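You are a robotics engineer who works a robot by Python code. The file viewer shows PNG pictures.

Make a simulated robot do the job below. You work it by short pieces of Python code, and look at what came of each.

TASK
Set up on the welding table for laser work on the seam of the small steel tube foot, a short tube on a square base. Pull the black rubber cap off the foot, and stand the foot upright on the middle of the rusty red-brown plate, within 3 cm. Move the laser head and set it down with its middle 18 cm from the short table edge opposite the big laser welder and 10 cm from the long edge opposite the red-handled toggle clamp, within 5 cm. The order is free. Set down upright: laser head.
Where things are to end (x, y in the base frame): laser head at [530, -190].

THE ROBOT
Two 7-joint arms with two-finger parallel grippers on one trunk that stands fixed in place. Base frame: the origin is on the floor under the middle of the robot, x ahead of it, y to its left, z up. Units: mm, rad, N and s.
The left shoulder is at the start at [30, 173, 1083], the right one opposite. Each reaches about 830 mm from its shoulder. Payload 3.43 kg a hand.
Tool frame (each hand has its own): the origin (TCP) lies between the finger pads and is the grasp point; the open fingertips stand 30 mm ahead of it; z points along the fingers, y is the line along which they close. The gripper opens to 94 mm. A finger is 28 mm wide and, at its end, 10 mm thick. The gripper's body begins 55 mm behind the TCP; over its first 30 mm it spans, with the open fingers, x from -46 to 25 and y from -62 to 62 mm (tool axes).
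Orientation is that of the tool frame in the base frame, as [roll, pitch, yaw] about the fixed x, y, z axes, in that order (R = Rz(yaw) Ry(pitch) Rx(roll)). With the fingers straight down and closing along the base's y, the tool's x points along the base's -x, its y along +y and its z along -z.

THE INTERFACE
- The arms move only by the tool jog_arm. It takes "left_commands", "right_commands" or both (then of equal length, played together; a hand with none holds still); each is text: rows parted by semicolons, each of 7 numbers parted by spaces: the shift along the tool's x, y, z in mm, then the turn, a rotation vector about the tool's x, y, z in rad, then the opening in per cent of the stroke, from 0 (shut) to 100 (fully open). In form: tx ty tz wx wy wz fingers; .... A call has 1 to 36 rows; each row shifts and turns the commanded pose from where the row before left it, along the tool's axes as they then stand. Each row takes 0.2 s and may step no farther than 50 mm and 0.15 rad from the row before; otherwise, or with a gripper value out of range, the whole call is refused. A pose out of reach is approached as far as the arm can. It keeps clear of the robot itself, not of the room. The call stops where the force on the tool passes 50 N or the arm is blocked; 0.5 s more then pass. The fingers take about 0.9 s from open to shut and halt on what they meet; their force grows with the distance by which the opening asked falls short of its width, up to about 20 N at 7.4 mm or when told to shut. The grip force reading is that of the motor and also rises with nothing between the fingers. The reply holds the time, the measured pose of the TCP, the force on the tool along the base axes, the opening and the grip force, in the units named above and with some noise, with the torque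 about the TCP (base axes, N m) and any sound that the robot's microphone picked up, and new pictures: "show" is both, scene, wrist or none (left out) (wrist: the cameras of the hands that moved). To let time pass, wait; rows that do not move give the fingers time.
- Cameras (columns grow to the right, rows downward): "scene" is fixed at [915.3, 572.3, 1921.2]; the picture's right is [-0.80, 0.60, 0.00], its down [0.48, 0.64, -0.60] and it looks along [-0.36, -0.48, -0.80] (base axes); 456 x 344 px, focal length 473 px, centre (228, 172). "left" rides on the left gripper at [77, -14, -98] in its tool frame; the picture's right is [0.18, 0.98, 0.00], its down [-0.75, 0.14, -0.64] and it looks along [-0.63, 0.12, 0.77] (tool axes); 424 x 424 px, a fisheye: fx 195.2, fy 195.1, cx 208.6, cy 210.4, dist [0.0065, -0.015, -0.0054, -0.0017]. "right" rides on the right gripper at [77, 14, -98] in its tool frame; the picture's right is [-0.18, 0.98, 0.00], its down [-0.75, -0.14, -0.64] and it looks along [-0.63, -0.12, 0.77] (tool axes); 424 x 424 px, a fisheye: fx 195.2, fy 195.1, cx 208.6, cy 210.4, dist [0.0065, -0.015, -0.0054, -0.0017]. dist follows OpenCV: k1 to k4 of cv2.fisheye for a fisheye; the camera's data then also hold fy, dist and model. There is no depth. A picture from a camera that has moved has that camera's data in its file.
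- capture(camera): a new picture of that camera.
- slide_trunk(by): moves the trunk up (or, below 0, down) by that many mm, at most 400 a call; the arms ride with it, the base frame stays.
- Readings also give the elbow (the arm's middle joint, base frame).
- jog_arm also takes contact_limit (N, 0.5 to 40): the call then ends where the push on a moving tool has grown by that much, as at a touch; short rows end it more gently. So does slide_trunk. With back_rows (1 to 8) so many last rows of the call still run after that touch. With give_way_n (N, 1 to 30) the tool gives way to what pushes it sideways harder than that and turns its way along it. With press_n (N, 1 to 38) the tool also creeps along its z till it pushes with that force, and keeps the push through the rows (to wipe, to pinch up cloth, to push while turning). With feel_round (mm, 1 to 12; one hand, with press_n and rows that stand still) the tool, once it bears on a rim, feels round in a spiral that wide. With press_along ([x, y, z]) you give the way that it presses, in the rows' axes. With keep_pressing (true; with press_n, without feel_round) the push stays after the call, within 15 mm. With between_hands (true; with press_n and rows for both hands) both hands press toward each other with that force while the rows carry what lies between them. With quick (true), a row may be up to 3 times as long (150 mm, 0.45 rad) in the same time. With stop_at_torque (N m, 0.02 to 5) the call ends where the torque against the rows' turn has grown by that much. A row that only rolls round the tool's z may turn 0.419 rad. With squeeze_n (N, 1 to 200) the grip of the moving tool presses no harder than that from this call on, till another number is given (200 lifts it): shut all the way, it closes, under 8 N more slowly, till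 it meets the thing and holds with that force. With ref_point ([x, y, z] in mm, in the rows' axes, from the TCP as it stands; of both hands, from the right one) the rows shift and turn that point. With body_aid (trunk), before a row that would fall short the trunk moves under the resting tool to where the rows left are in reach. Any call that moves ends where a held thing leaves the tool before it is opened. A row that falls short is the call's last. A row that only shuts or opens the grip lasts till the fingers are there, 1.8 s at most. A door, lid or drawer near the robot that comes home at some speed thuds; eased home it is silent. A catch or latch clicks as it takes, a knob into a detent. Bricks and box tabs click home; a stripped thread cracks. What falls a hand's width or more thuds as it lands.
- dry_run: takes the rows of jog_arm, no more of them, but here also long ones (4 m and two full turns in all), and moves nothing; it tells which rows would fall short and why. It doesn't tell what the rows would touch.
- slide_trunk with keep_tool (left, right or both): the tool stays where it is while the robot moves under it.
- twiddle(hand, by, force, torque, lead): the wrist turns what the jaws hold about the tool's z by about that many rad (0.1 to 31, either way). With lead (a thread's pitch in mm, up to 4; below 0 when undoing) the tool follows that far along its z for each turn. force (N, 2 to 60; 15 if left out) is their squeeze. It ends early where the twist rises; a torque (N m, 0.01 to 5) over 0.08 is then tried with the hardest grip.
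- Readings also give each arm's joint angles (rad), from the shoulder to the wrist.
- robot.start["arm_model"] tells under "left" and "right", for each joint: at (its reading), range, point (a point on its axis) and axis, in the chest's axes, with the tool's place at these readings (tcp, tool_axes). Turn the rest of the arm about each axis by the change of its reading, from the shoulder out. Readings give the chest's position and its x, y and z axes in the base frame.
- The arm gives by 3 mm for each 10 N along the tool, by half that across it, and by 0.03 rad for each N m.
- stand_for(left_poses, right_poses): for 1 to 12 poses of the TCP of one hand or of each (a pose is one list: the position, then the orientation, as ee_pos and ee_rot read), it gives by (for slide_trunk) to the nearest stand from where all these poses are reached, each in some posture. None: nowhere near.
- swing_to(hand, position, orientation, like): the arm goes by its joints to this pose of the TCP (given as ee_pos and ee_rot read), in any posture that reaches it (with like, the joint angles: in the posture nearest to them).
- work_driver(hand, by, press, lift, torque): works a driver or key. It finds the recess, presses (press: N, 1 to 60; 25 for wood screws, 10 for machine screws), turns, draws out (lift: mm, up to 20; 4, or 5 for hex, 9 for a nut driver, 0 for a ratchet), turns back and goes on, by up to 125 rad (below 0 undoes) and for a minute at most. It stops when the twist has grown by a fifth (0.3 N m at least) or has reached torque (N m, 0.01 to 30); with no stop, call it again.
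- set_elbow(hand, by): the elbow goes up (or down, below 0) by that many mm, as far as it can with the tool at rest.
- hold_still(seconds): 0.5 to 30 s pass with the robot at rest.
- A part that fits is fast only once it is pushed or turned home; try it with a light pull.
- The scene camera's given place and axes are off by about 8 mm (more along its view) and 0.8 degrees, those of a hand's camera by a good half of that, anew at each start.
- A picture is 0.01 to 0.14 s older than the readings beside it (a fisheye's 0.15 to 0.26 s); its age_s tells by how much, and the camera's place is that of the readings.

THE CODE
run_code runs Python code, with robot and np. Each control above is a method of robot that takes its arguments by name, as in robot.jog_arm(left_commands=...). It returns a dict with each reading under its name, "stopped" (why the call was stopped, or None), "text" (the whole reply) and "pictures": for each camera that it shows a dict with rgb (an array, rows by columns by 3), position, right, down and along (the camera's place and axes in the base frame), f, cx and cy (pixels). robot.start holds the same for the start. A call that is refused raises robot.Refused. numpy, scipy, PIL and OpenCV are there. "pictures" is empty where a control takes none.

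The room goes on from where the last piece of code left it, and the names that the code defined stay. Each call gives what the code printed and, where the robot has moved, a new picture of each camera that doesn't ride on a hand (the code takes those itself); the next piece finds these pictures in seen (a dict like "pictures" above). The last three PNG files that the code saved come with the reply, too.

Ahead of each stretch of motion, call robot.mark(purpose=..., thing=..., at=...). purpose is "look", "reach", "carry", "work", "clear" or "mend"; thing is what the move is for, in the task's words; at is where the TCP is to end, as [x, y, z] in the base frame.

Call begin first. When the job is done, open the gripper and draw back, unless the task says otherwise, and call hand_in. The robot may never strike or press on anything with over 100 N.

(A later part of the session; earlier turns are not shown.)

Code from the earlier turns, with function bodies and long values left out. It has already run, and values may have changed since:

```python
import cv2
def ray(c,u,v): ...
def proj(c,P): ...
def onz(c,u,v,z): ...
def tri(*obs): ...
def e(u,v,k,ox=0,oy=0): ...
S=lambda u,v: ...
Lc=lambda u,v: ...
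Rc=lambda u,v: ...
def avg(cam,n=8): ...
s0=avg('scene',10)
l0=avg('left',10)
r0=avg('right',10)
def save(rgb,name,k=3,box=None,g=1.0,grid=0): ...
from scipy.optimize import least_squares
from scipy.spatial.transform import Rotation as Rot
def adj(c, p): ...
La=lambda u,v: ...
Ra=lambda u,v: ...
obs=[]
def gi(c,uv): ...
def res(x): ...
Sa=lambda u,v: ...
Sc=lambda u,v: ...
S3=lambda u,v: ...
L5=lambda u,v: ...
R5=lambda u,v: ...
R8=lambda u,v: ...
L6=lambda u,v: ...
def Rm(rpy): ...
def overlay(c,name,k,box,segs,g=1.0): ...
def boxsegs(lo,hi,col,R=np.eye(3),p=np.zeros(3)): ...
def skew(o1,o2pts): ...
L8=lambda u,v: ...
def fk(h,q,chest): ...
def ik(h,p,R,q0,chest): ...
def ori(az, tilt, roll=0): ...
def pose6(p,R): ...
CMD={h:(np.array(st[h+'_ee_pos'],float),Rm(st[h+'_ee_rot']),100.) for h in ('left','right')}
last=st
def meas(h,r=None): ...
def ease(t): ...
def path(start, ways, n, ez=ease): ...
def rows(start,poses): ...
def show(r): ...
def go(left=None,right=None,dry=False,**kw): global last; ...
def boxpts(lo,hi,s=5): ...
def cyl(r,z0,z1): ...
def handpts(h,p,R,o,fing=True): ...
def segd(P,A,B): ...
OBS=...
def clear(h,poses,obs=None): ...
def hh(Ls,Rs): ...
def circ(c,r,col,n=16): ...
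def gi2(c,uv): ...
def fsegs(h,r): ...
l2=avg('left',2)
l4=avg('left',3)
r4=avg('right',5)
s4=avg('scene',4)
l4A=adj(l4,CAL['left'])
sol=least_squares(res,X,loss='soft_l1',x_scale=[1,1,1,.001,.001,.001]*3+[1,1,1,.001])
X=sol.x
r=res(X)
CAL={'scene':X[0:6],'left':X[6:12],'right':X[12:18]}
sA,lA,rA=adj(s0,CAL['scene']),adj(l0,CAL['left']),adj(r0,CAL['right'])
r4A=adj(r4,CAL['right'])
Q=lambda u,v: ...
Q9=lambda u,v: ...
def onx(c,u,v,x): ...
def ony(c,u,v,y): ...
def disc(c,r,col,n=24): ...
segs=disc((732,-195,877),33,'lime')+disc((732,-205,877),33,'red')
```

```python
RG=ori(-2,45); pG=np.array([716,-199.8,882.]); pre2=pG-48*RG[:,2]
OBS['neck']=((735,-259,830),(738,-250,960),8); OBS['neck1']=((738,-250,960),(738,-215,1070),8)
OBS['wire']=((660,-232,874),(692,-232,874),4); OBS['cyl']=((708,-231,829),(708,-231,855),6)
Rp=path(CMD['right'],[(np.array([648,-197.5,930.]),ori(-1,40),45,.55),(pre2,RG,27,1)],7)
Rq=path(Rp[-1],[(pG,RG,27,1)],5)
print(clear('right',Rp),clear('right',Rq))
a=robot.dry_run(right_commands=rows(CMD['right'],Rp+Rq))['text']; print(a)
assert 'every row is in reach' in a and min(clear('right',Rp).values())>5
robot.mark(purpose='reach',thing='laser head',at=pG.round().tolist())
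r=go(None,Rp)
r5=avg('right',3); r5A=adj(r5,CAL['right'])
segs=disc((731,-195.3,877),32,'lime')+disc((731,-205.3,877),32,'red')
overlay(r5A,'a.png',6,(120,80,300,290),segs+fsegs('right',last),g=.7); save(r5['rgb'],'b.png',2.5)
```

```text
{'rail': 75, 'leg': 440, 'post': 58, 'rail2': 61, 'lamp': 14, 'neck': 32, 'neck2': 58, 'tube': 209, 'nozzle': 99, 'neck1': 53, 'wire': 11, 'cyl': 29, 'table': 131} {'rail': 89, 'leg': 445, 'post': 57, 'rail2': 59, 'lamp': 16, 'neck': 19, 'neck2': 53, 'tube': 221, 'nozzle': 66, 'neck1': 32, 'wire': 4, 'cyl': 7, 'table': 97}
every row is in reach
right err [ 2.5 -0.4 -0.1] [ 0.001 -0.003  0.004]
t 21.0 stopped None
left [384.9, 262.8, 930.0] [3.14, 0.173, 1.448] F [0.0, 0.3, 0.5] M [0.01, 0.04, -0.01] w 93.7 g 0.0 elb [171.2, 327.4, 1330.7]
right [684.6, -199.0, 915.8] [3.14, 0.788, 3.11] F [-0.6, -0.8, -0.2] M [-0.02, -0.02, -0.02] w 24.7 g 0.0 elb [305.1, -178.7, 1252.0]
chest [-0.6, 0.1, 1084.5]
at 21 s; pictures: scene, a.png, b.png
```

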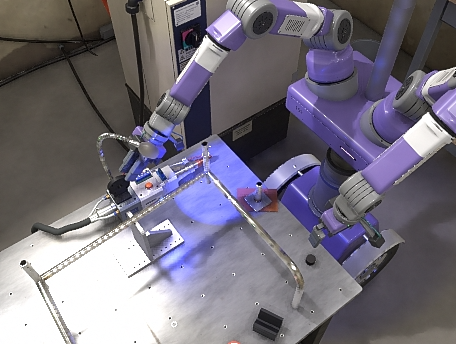

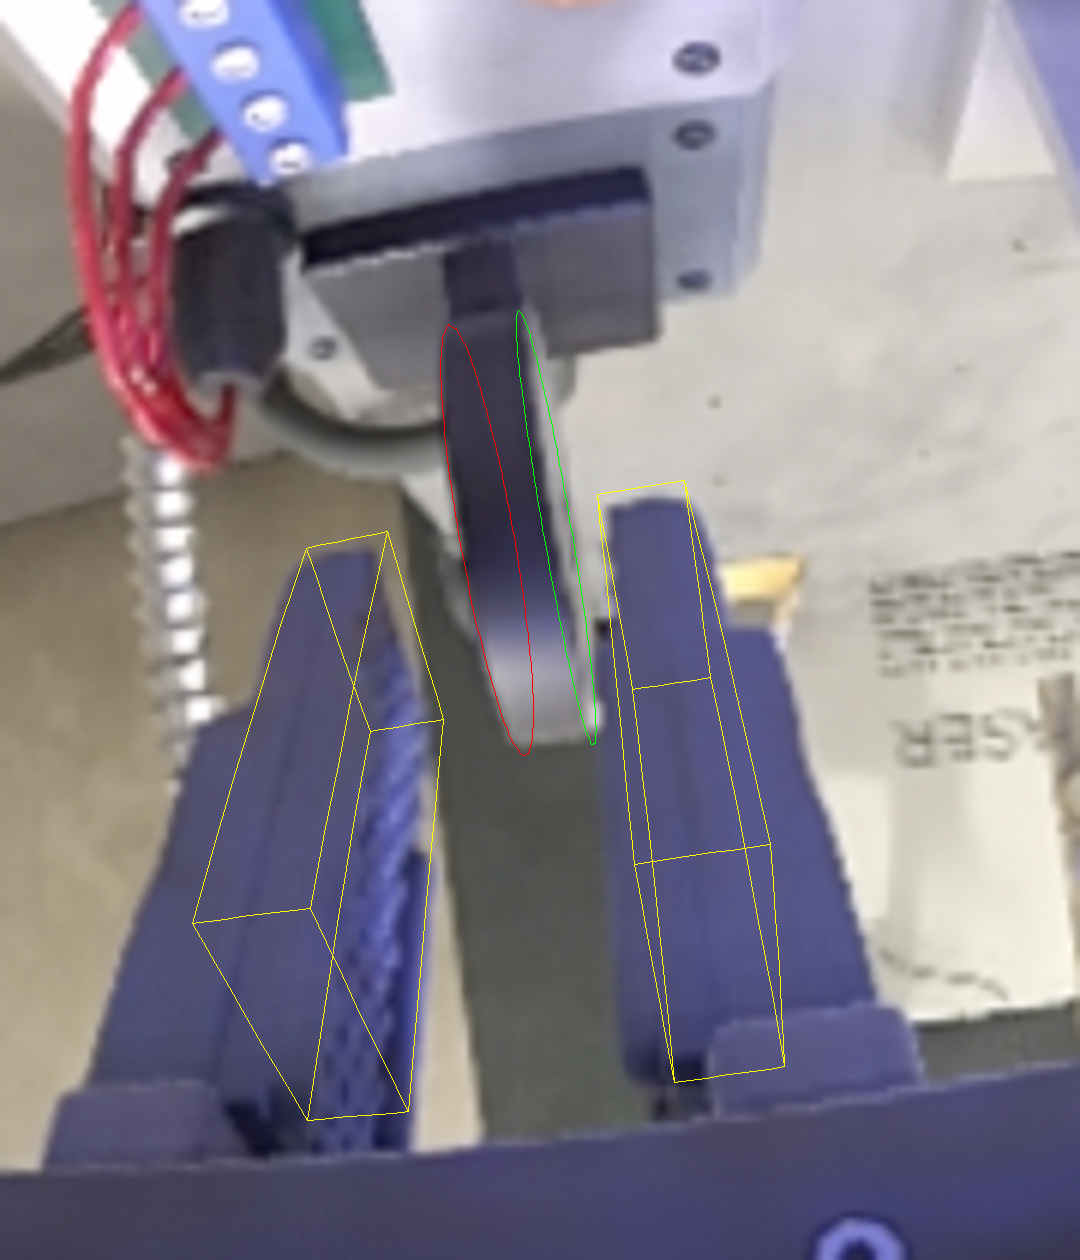

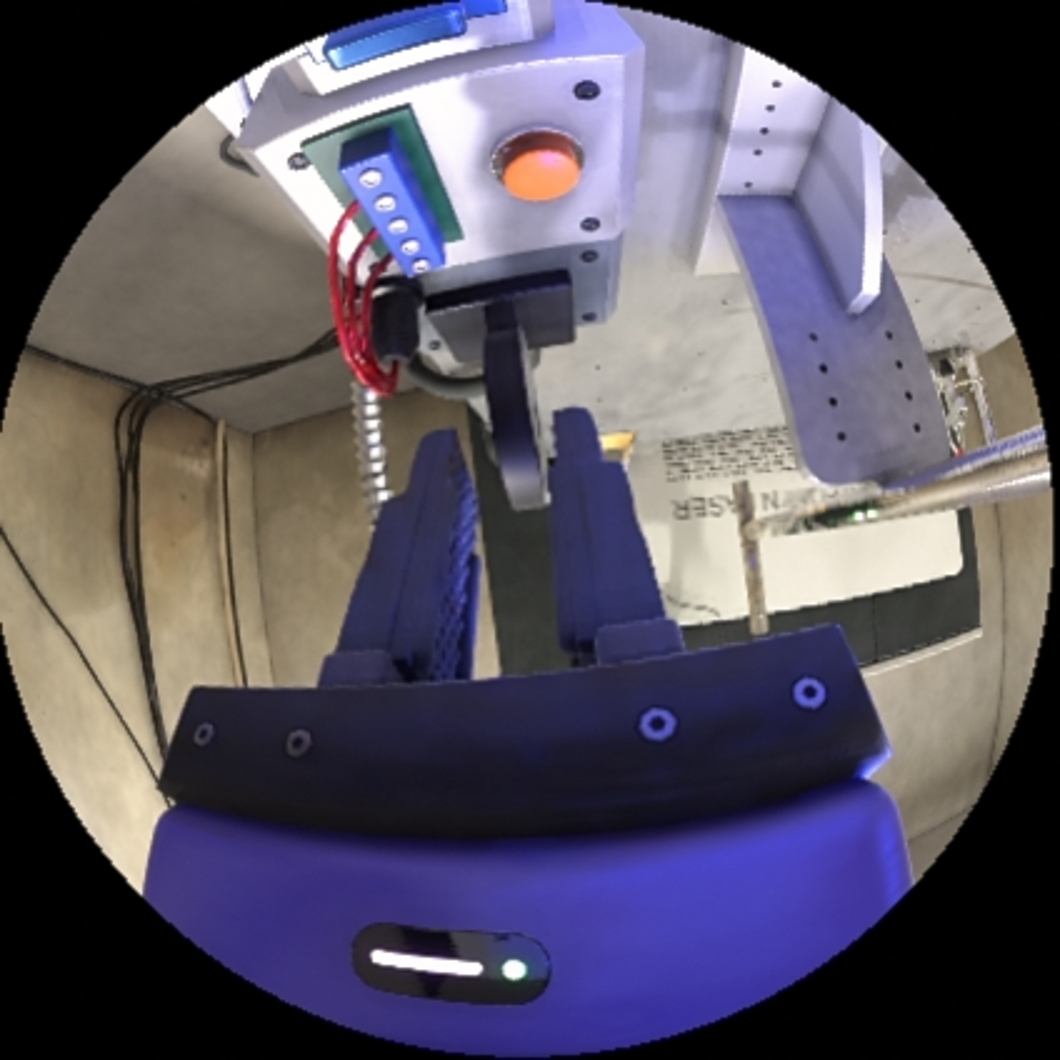

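```python
pG=np.array([716.5,-199.8,880.5])
Rq=path(CMD['right'],[(pG,RG,27,1)],5)+[(pG,RG,0)]
robot.mark(purpose='reach',thing='laser head',at=pG.round().tolist())
r=go(None,Rq)
r6=avg('right',3); r6A=adj(r6,CAL['right']); s6=avg('scene',4)
save(r6['rgb'],'a.png',2.5); save(s6['rgb'],'b.png',7,(20,100,240,250))
```

```text
right err [-0.5  1.2 -0.7] [ 0.002 -0.002 -0.   ]
t 23.0 stopped None
left [384.9, 263.2, 929.9] [3.14, 0.174, 1.448] F [-0.3, -0.1, 0.4] M [-0.02, 0.0, -0.03] w 93.7 g 0.0 elb [171.2, 327.4, 1330.7]
right [716.0, -198.6, 879.8] [3.138, 0.787, 3.104] F [-0.4, 2.2, 0.6] M [-0.06, -0.01, -0.32] w 16.7 g 19.7 elb [331.8, -197.1, 1205.6]
chest [-0.6, 0.4, 1084.5]
at 23 s; pictures: scene, a.png, b.png
```

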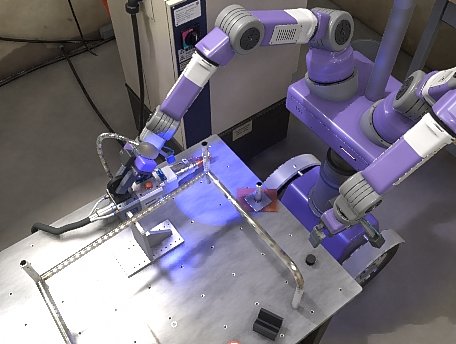

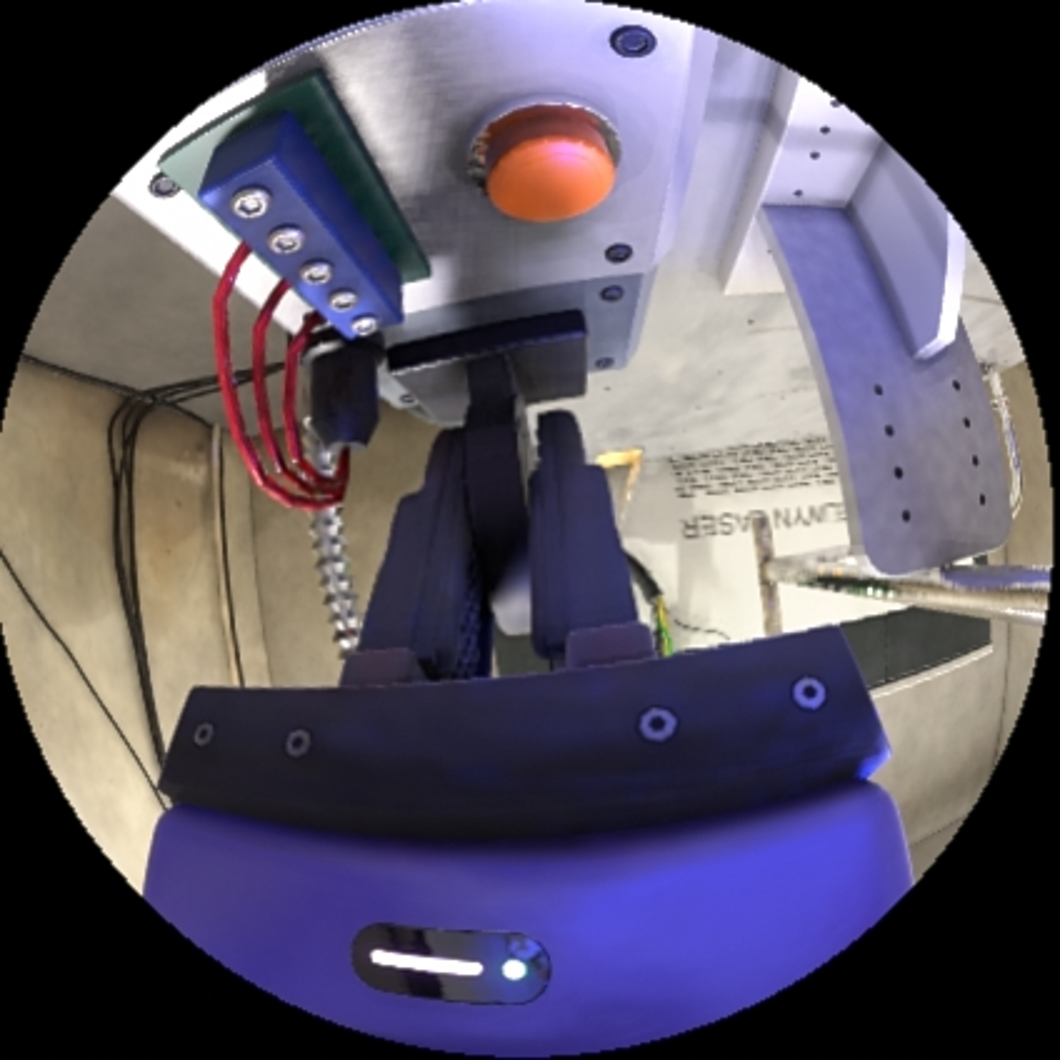

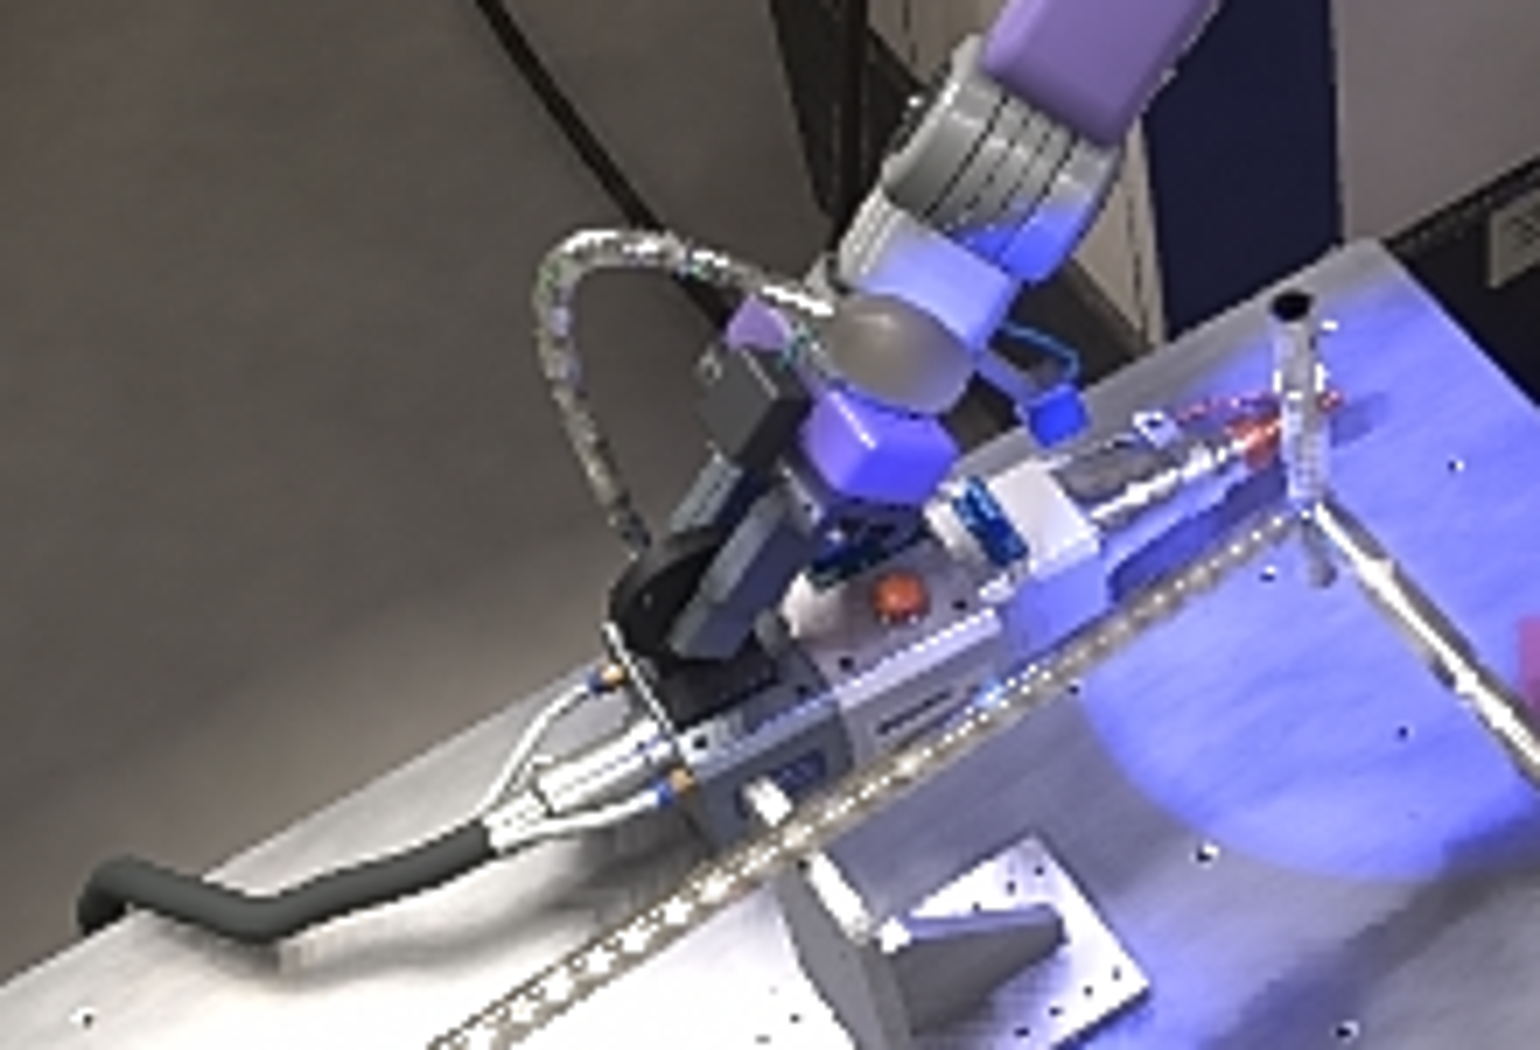

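```python
save(r6['rgb'],'a.png',12,(165,130,255,270),g=.55); save(r5['rgb'],'b.png',14,(180,120,245,215),g=.6)
save(s0['rgb'],'c.png',22,(100,168,140,210),g=.45)
```

```text
at 23 s; pictures: a.png, b.png, c.png
```

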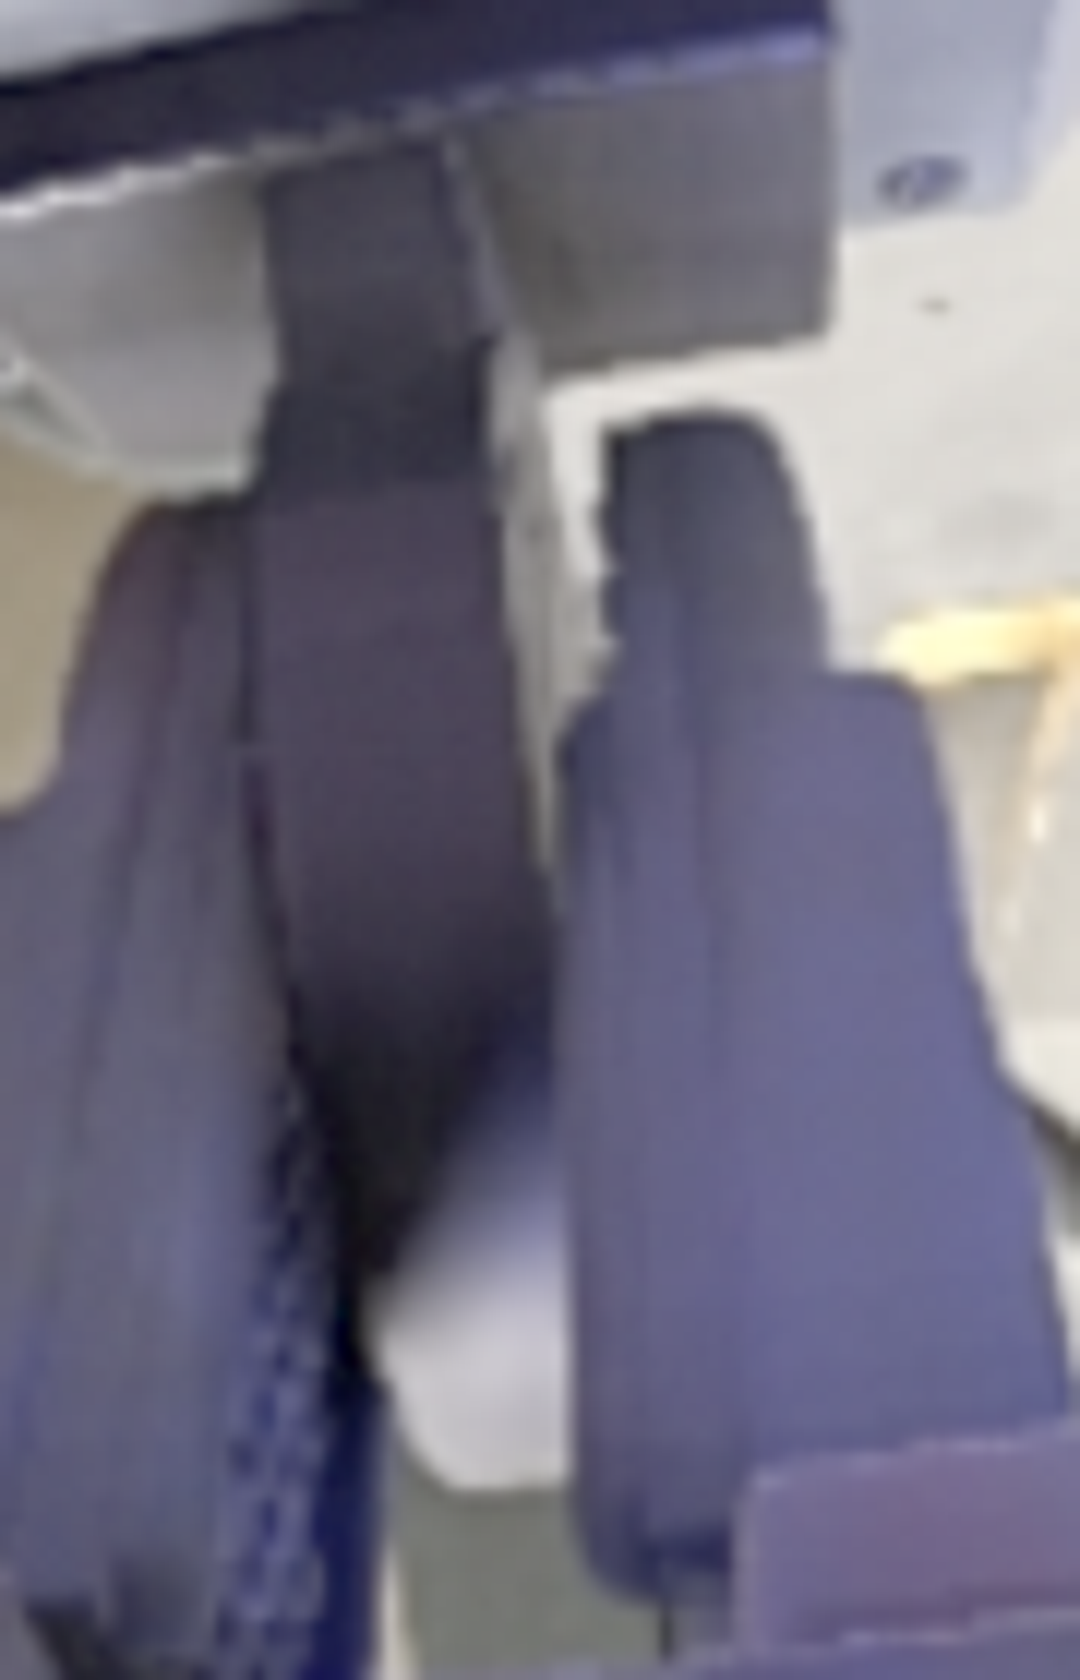

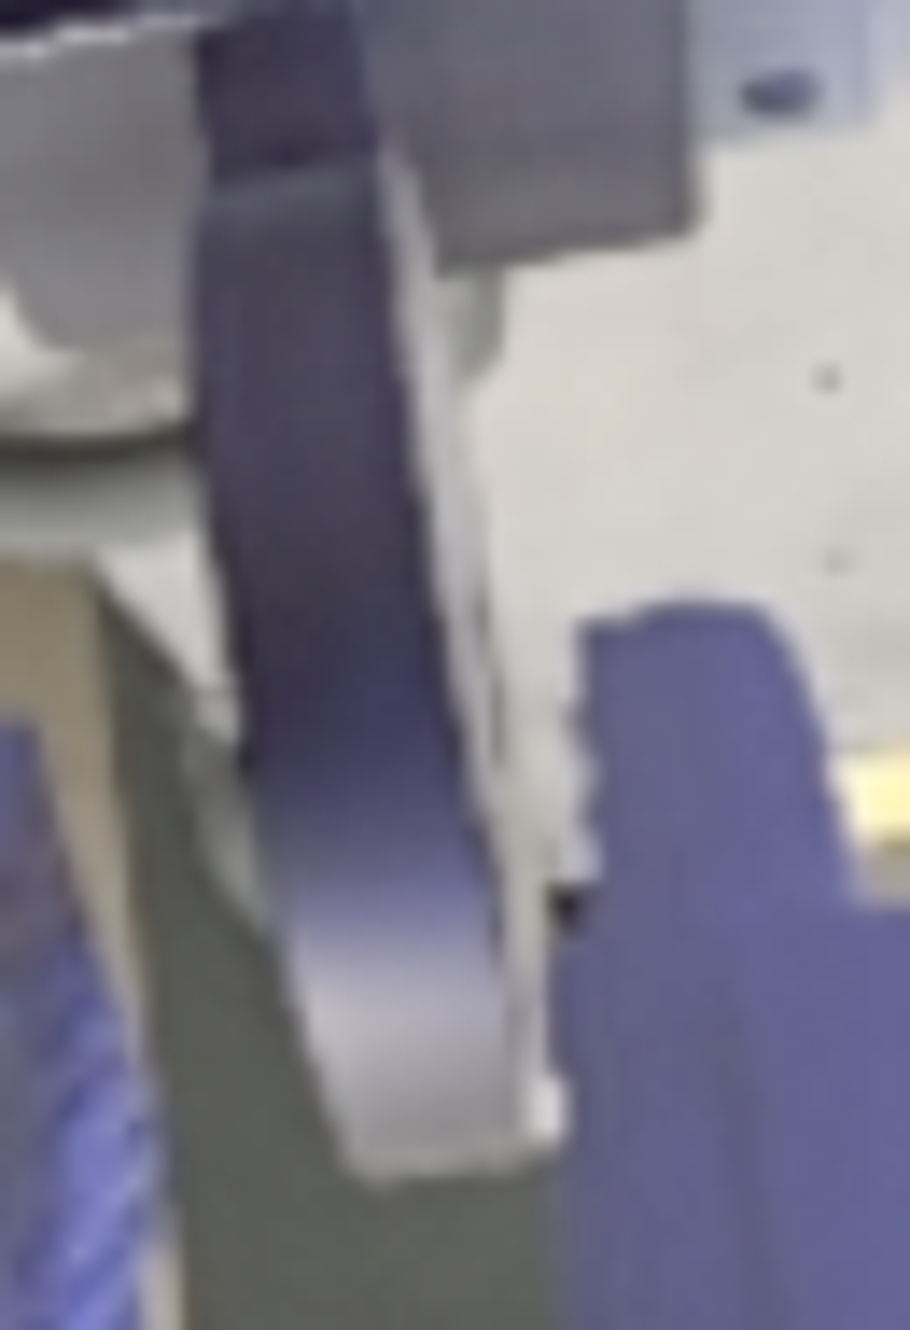

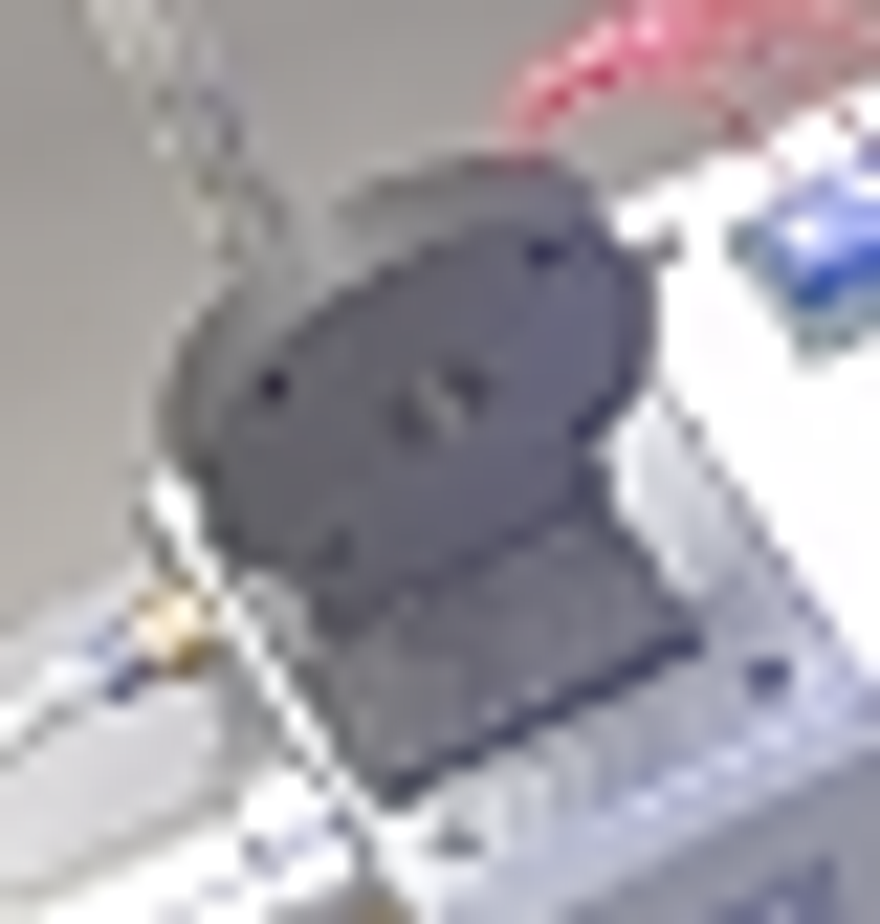

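```python
pT=pG+[-113,-7,0]
Rp=[(pG+[-0.1*z,0,z],RG,0) for z in (2,5,9,13,16)]
robot.mark(purpose='carry',thing='laser head',at=pT.round().tolist())
r=go(None,Rp)
r7=avg('right',3); s7=avg('scene',4)
save(r7['rgb'],'a.png',2.5); save(s7['rgb'],'b.png',7,(20,100,240,250))
```

```text
right err [ 1.5 -2.4 -4.8] [-0.002 -0.003 -0.005]
t 24.6 stopped None
left [388.2, 260.7, 930.0] [-3.141, 0.173, 1.448] F [0.9, -0.1, 0.6] M [-0.01, 0.02, -0.01] w 93.7 g 0.1 elb [171.2, 327.4, 1330.7]
right [716.4, -202.2, 891.7] [-3.139, 0.788, 3.104] F [2.5, -0.5, -24.6] M [-0.19, -0.15, -0.12] w 16.7 g 19.7 elb [326.3, -195.1, 1212.0]
chest [2.9, -1.1, 1084.7]
at 25 s; pictures: scene, a.png, b.png
```

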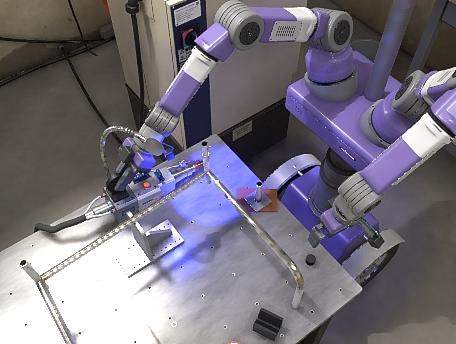

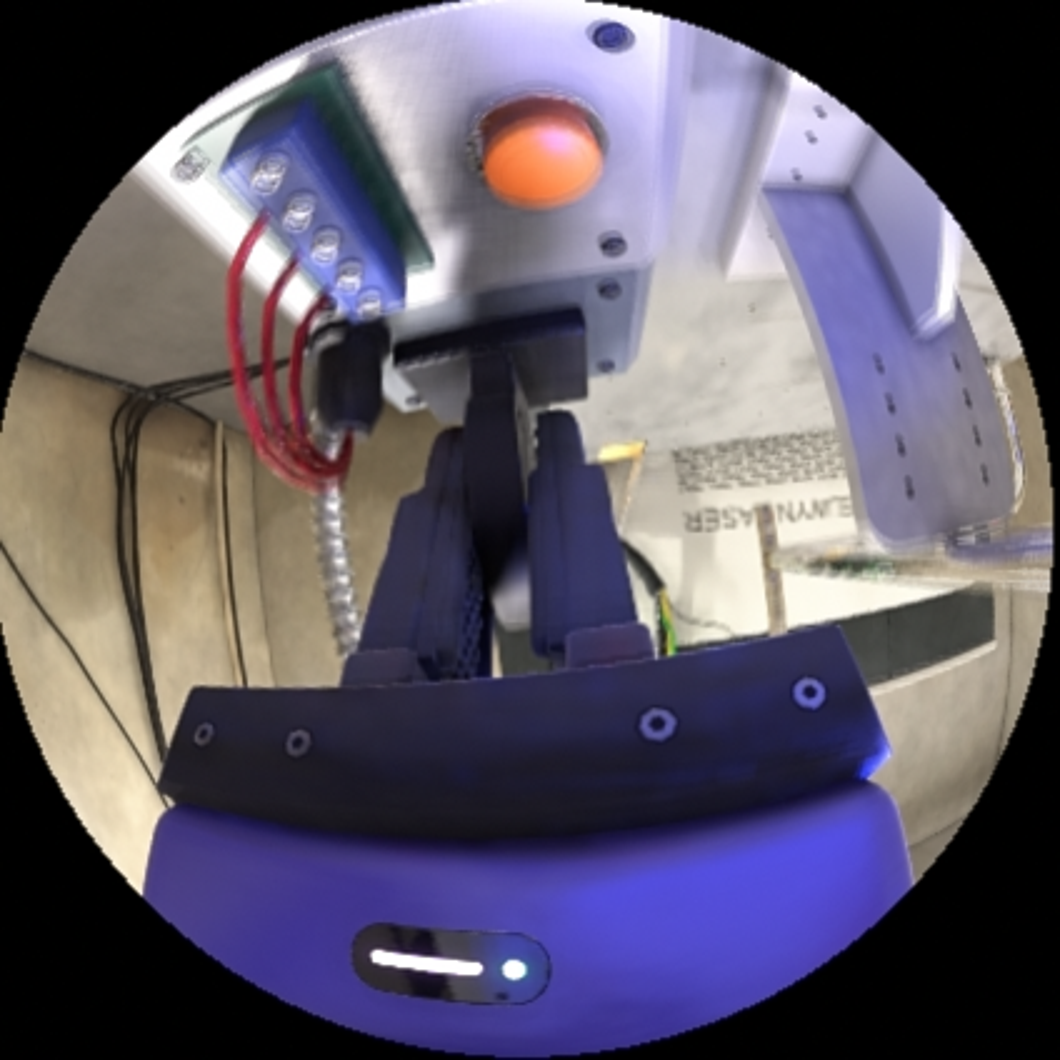

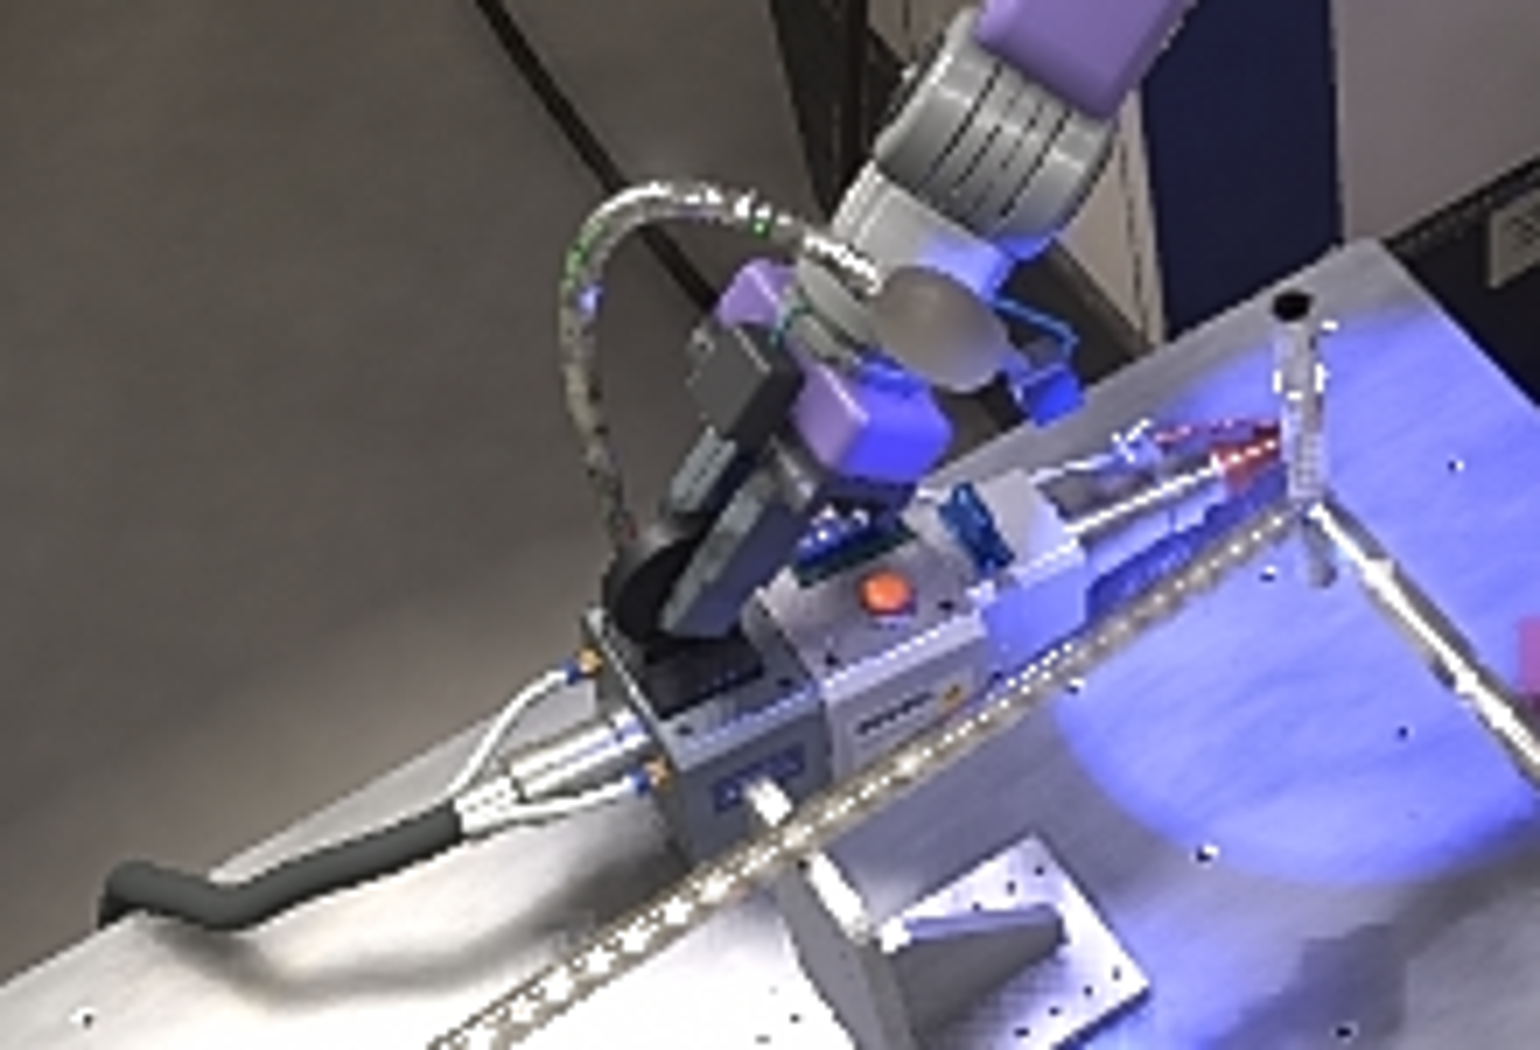

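```python
r8=avg('right',3); s8=avg('scene',4)
r8A=adj(r8,CAL['right']); s8A=adj(s8,CAL['scene'])
save(r8['rgb'],'a.png',2.5); save(s8['rgb'],'b.png',7,(20,100,240,250))
print(r8['position'],r7['position'],r6['position'])
l8=avg('left',3); save(l8['rgb'],'c.png',8,(250,190,400,310),g=.8)
```

```text
[ 593.2 -181.4  907.8] [ 593.36666667 -181.4         907.        ] [ 592.8 -181.   894.5]
at 25 s; pictures: a.png, b.png, c.png
```

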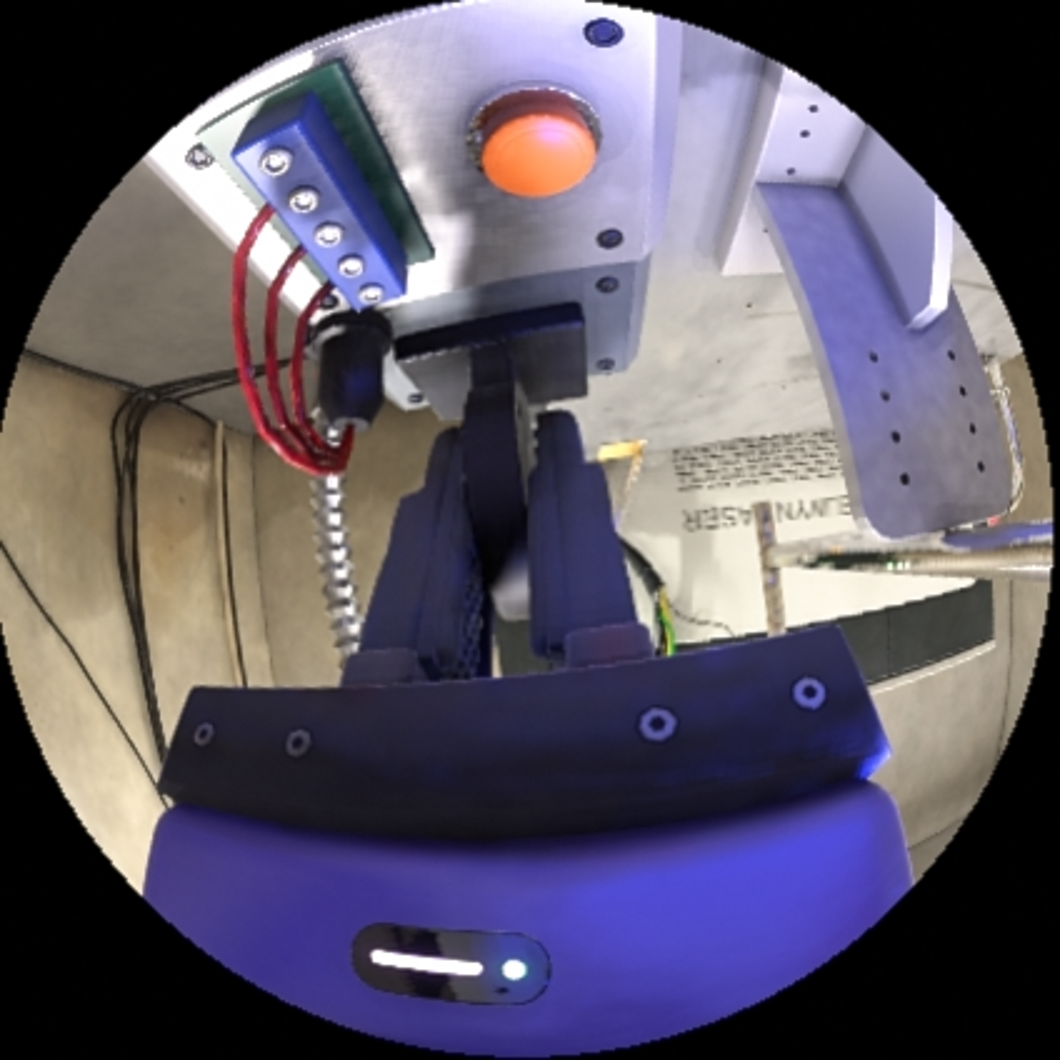

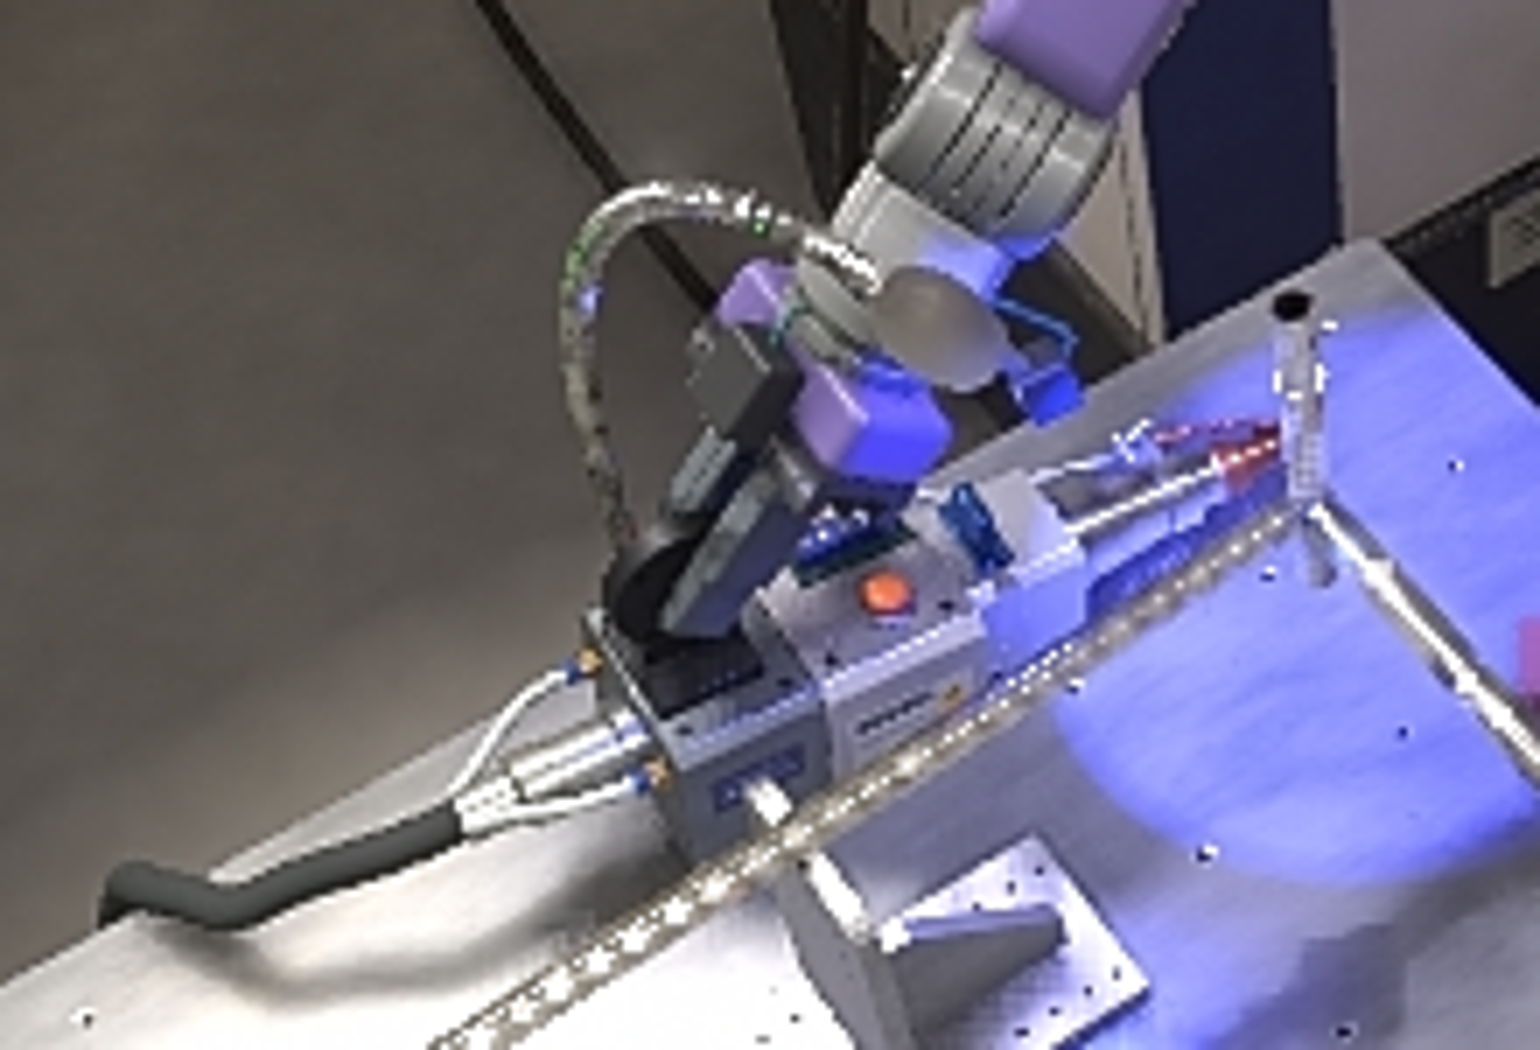

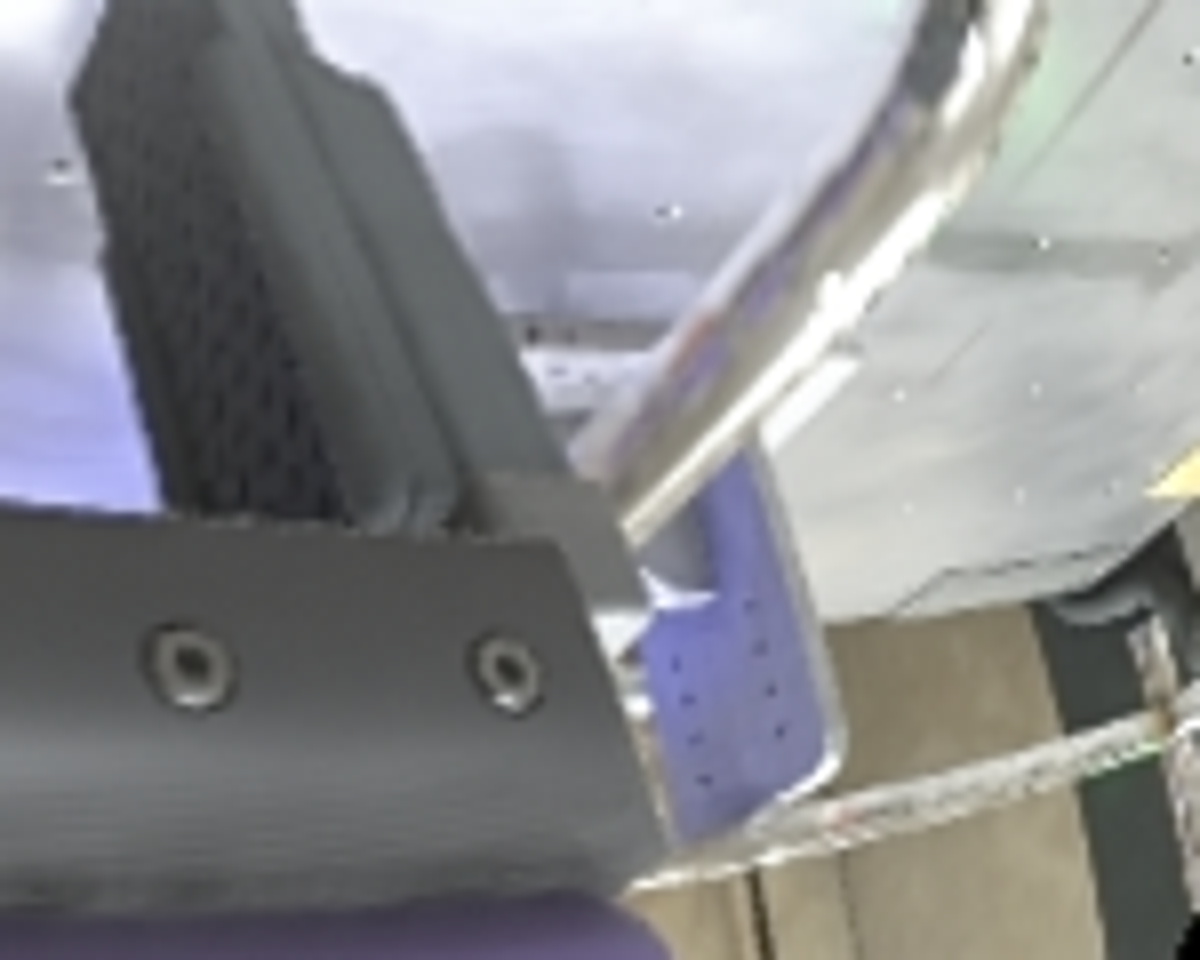

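```python
G6=lambda u,v:(r6A,*e(u,v,2.5)); G5=lambda u,v:(r5A,*e(u,v,2.5))
# points of the head at rest
HP={'s1':tri(Q(709,372),Sa(962,463),G5(587,90),G6(633,41))[0],'s2':tri(Q(709,460),Sa(848,525),G5(590,224),G6(618,252))[0],
    's3':tri(Q(709,482),Sa(803,552),G5(589,256),G6(611,293))[0],'s4':tri(Q(709,527),Sa(706,602),G5(589,317),G6(604,362))[0],
    's5':tri(Q(508,404),G5(298,161),G6(163,185))[0],'t1':tri(Q9(482,848),G5(371,178),G6(249,202))[0],'t5':tri(Q9(540,1020),G5(420,266),G6(364,326))[0]}
print(HP)
def fitpose(ob):
    c0=np.array([716,-200,880.])
    def f(x): return np.concatenate([proj(c,Rot.from_rotvec(x[3:]).apply(HP[k]-c0)+c0+x[:3])-(u,v) for k,(c,u,v) in ob])
    s_=least_squares(f,np.zeros(6),x_scale=[1,1,1,.01,.01,.01]); x=s_.x
    print('shift',x[:3].round(1),'rot deg',np.degrees(x[3:]).round(1),'res',np.abs(s_.fun).max().round(2))
    return lambda P:Rot.from_rotvec(x[3:]).apply(np.array(P,float)-c0)+c0+x[:3]
G8=lambda u,v:(r8A,*e(u,v,2.5)); S8=lambda u,v:(s8A,*e(u,v,7,20,100))
T=fitpose([('s1',G8(603,32)),('s2',G8(609,238)),('s3',G8(607,284)),('s4',G8(605,364)),('s5',G8(200,156)),('t1',G8(275,161)),('t5',G8(372,293)),('s1',S8(946,605)),('s2',S8(831,660)),('s3',S8(786,684)),('s4',S8(684,730))])
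for n,P in [('front edge L',(626,-154,751.2)),('front edge R',(623,-238,751.2)),('rear edge',(758,-200,752)),('nozzle',(434,-191,790)),('lamp',(652,-119,1048)),('lamp front',(638,-110,1033)),('block',(571,-194,760))]: print(n,T(P).round(1))
```

```text
{'s1': array([ 635.8, -163.7,  832.2]), 's2': array([ 687.8, -166. ,  831.6]), 's3': array([ 708.1, -166.8,  829.4]), 's4': array([ 750.5, -168.9,  829.8]), 's5': array([ 631.9, -229. ,  833.2]), 't1': array([ 634.1, -210.8,  848.3]), 't5': array([ 670.1, -213.1,  847.5])}
shift [ 0.7 -0.9  8. ] rot deg [-0.8 -5.5  0.4] res 0.63
front edge L [ 639.3 -157.2  750.5]
front edge R [ 636.8 -241.2  751.4]
rear edge [ 770.9 -202.2  764.6]
nozzle [ 444.7 -195.   771.2]
lamp [ 636.4 -118.2 1048. ]
lamp front [ 623.9 -109.5 1031.6]
block [ 583.9 -197.4  754.5]
at 25 s; pictures: none, as the robot has not moved
```

```python
r=robot.hold_still(seconds=0.5); last=r; show(r)
r9=avg('right',2); r9A=adj(r9,CAL['right'])
print(np.abs(r9['rgb']-r8['rgb']).mean())
a=cv2.cvtColor(r8['rgb'].astype(np.uint8),cv2.COLOR_RGB2GRAY); b=cv2.cvtColor(r9['rgb'].astype(np.uint8),cv2.COLOR_RGB2GRAY)
p0=np.float32([e(*uv,2.5) for uv in [(603,32),(609,238),(607,284),(605,364),(200,156),(275,161),(372,293)]]).reshape(-1,1,2)
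p1,ok,_=cv2.calcOpticalFlowPyrLK(a,b,p0,None,winSize=(11,11),maxLevel=1); print((p1-p0).reshape(-1,2).round(2))
```

```text
t 25.6 stopped None
left [387.8, 260.8, 929.9] [-3.141, 0.173, 1.448] F [0.0, -0.5, -0.2] M [0.0, -0.01, -0.02] w 93.7 g 0.1 elb [171.2, 327.4, 1330.7]
right [716.3, -199.6, 892.9] [3.14, 0.787, 3.107] F [0.0, -0.9, -19.6] M [-0.01, -0.07, -0.11] w 16.7 g 20.2 elb [323.2, -200.7, 1213.0]
chest [2.5, -1.0, 1084.7]
1.7151034868082748
[[ 0.16  0.01]
 [-0.06 -0.12]
 [-0.07 -0.06]
 [-0.13 -0.07]
 [ 0.2  -0.35]
 [ 0.35 -0.33]
 [-0.03 -0.19]]
at 26 s; pictures: scene
```

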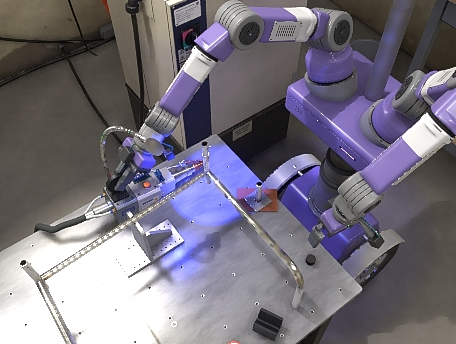

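```python
p0=CMD['right'][0]
Rp=path(CMD['right'],[(pG+[-25,-3,13],RG,0,.22),(pG+[-70,-6.5,11],RG,0,.62),(pT+[0,0,10],RG,0,1)],22,ez=lambda t:t)
a=robot.dry_run(right_commands=rows(CMD['right'],Rp))['text']; print(a)
assert 'every row is in reach' in a
robot.mark(purpose='carry',thing='laser head',at=pT.round().tolist())
r=go(None,Rp,contact_limit=18); print(r['text'][-200:])
r10=avg('right',2); r10=avg('right',2); s10=avg('scene',4)
save(r10['rgb'],'a.png',2.5); save(s10['rgb'],'b.png',6,(40,80,290,250))
```

```text
every row is in reach
right err [18.7  0.1 -1.1] [ 0.003  0.004 -0.001]
t 30.4 stopped stopped in row 21 (right hand): the force on the tool changed by as much as was asked; the commanded pose now lies on the row's line, as far along as the tool got
left [386.8, 262.6, 929.4] [3.14, 0.173, 1.448] F [-0.7, 0.0, 0.1] M [0.03, 0.01, 0.01] w 93.7 g 0.0 elb [171.2, 327.4, 1330.7]
right [622.2, -206.7, 889.4] [3.138, 0.781, 3.103] F [-0.6, 0.7, -16.4] M [-0.02, 0.14, -0.17] w 16.7 g 20.0 elb [297.2, -125.5, 1262.8]
chest [1.0, -1.4, 1082.8]
1.0, 0.0002], [0.0009, -0.0002, 1.0]]
stopped in row 21 (right hand): the force on the tool changed by as much as was asked; the commanded pose now lies on the row's line, as far along as the tool got
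at 31 s; pictures: scene, a.png, b.png
```

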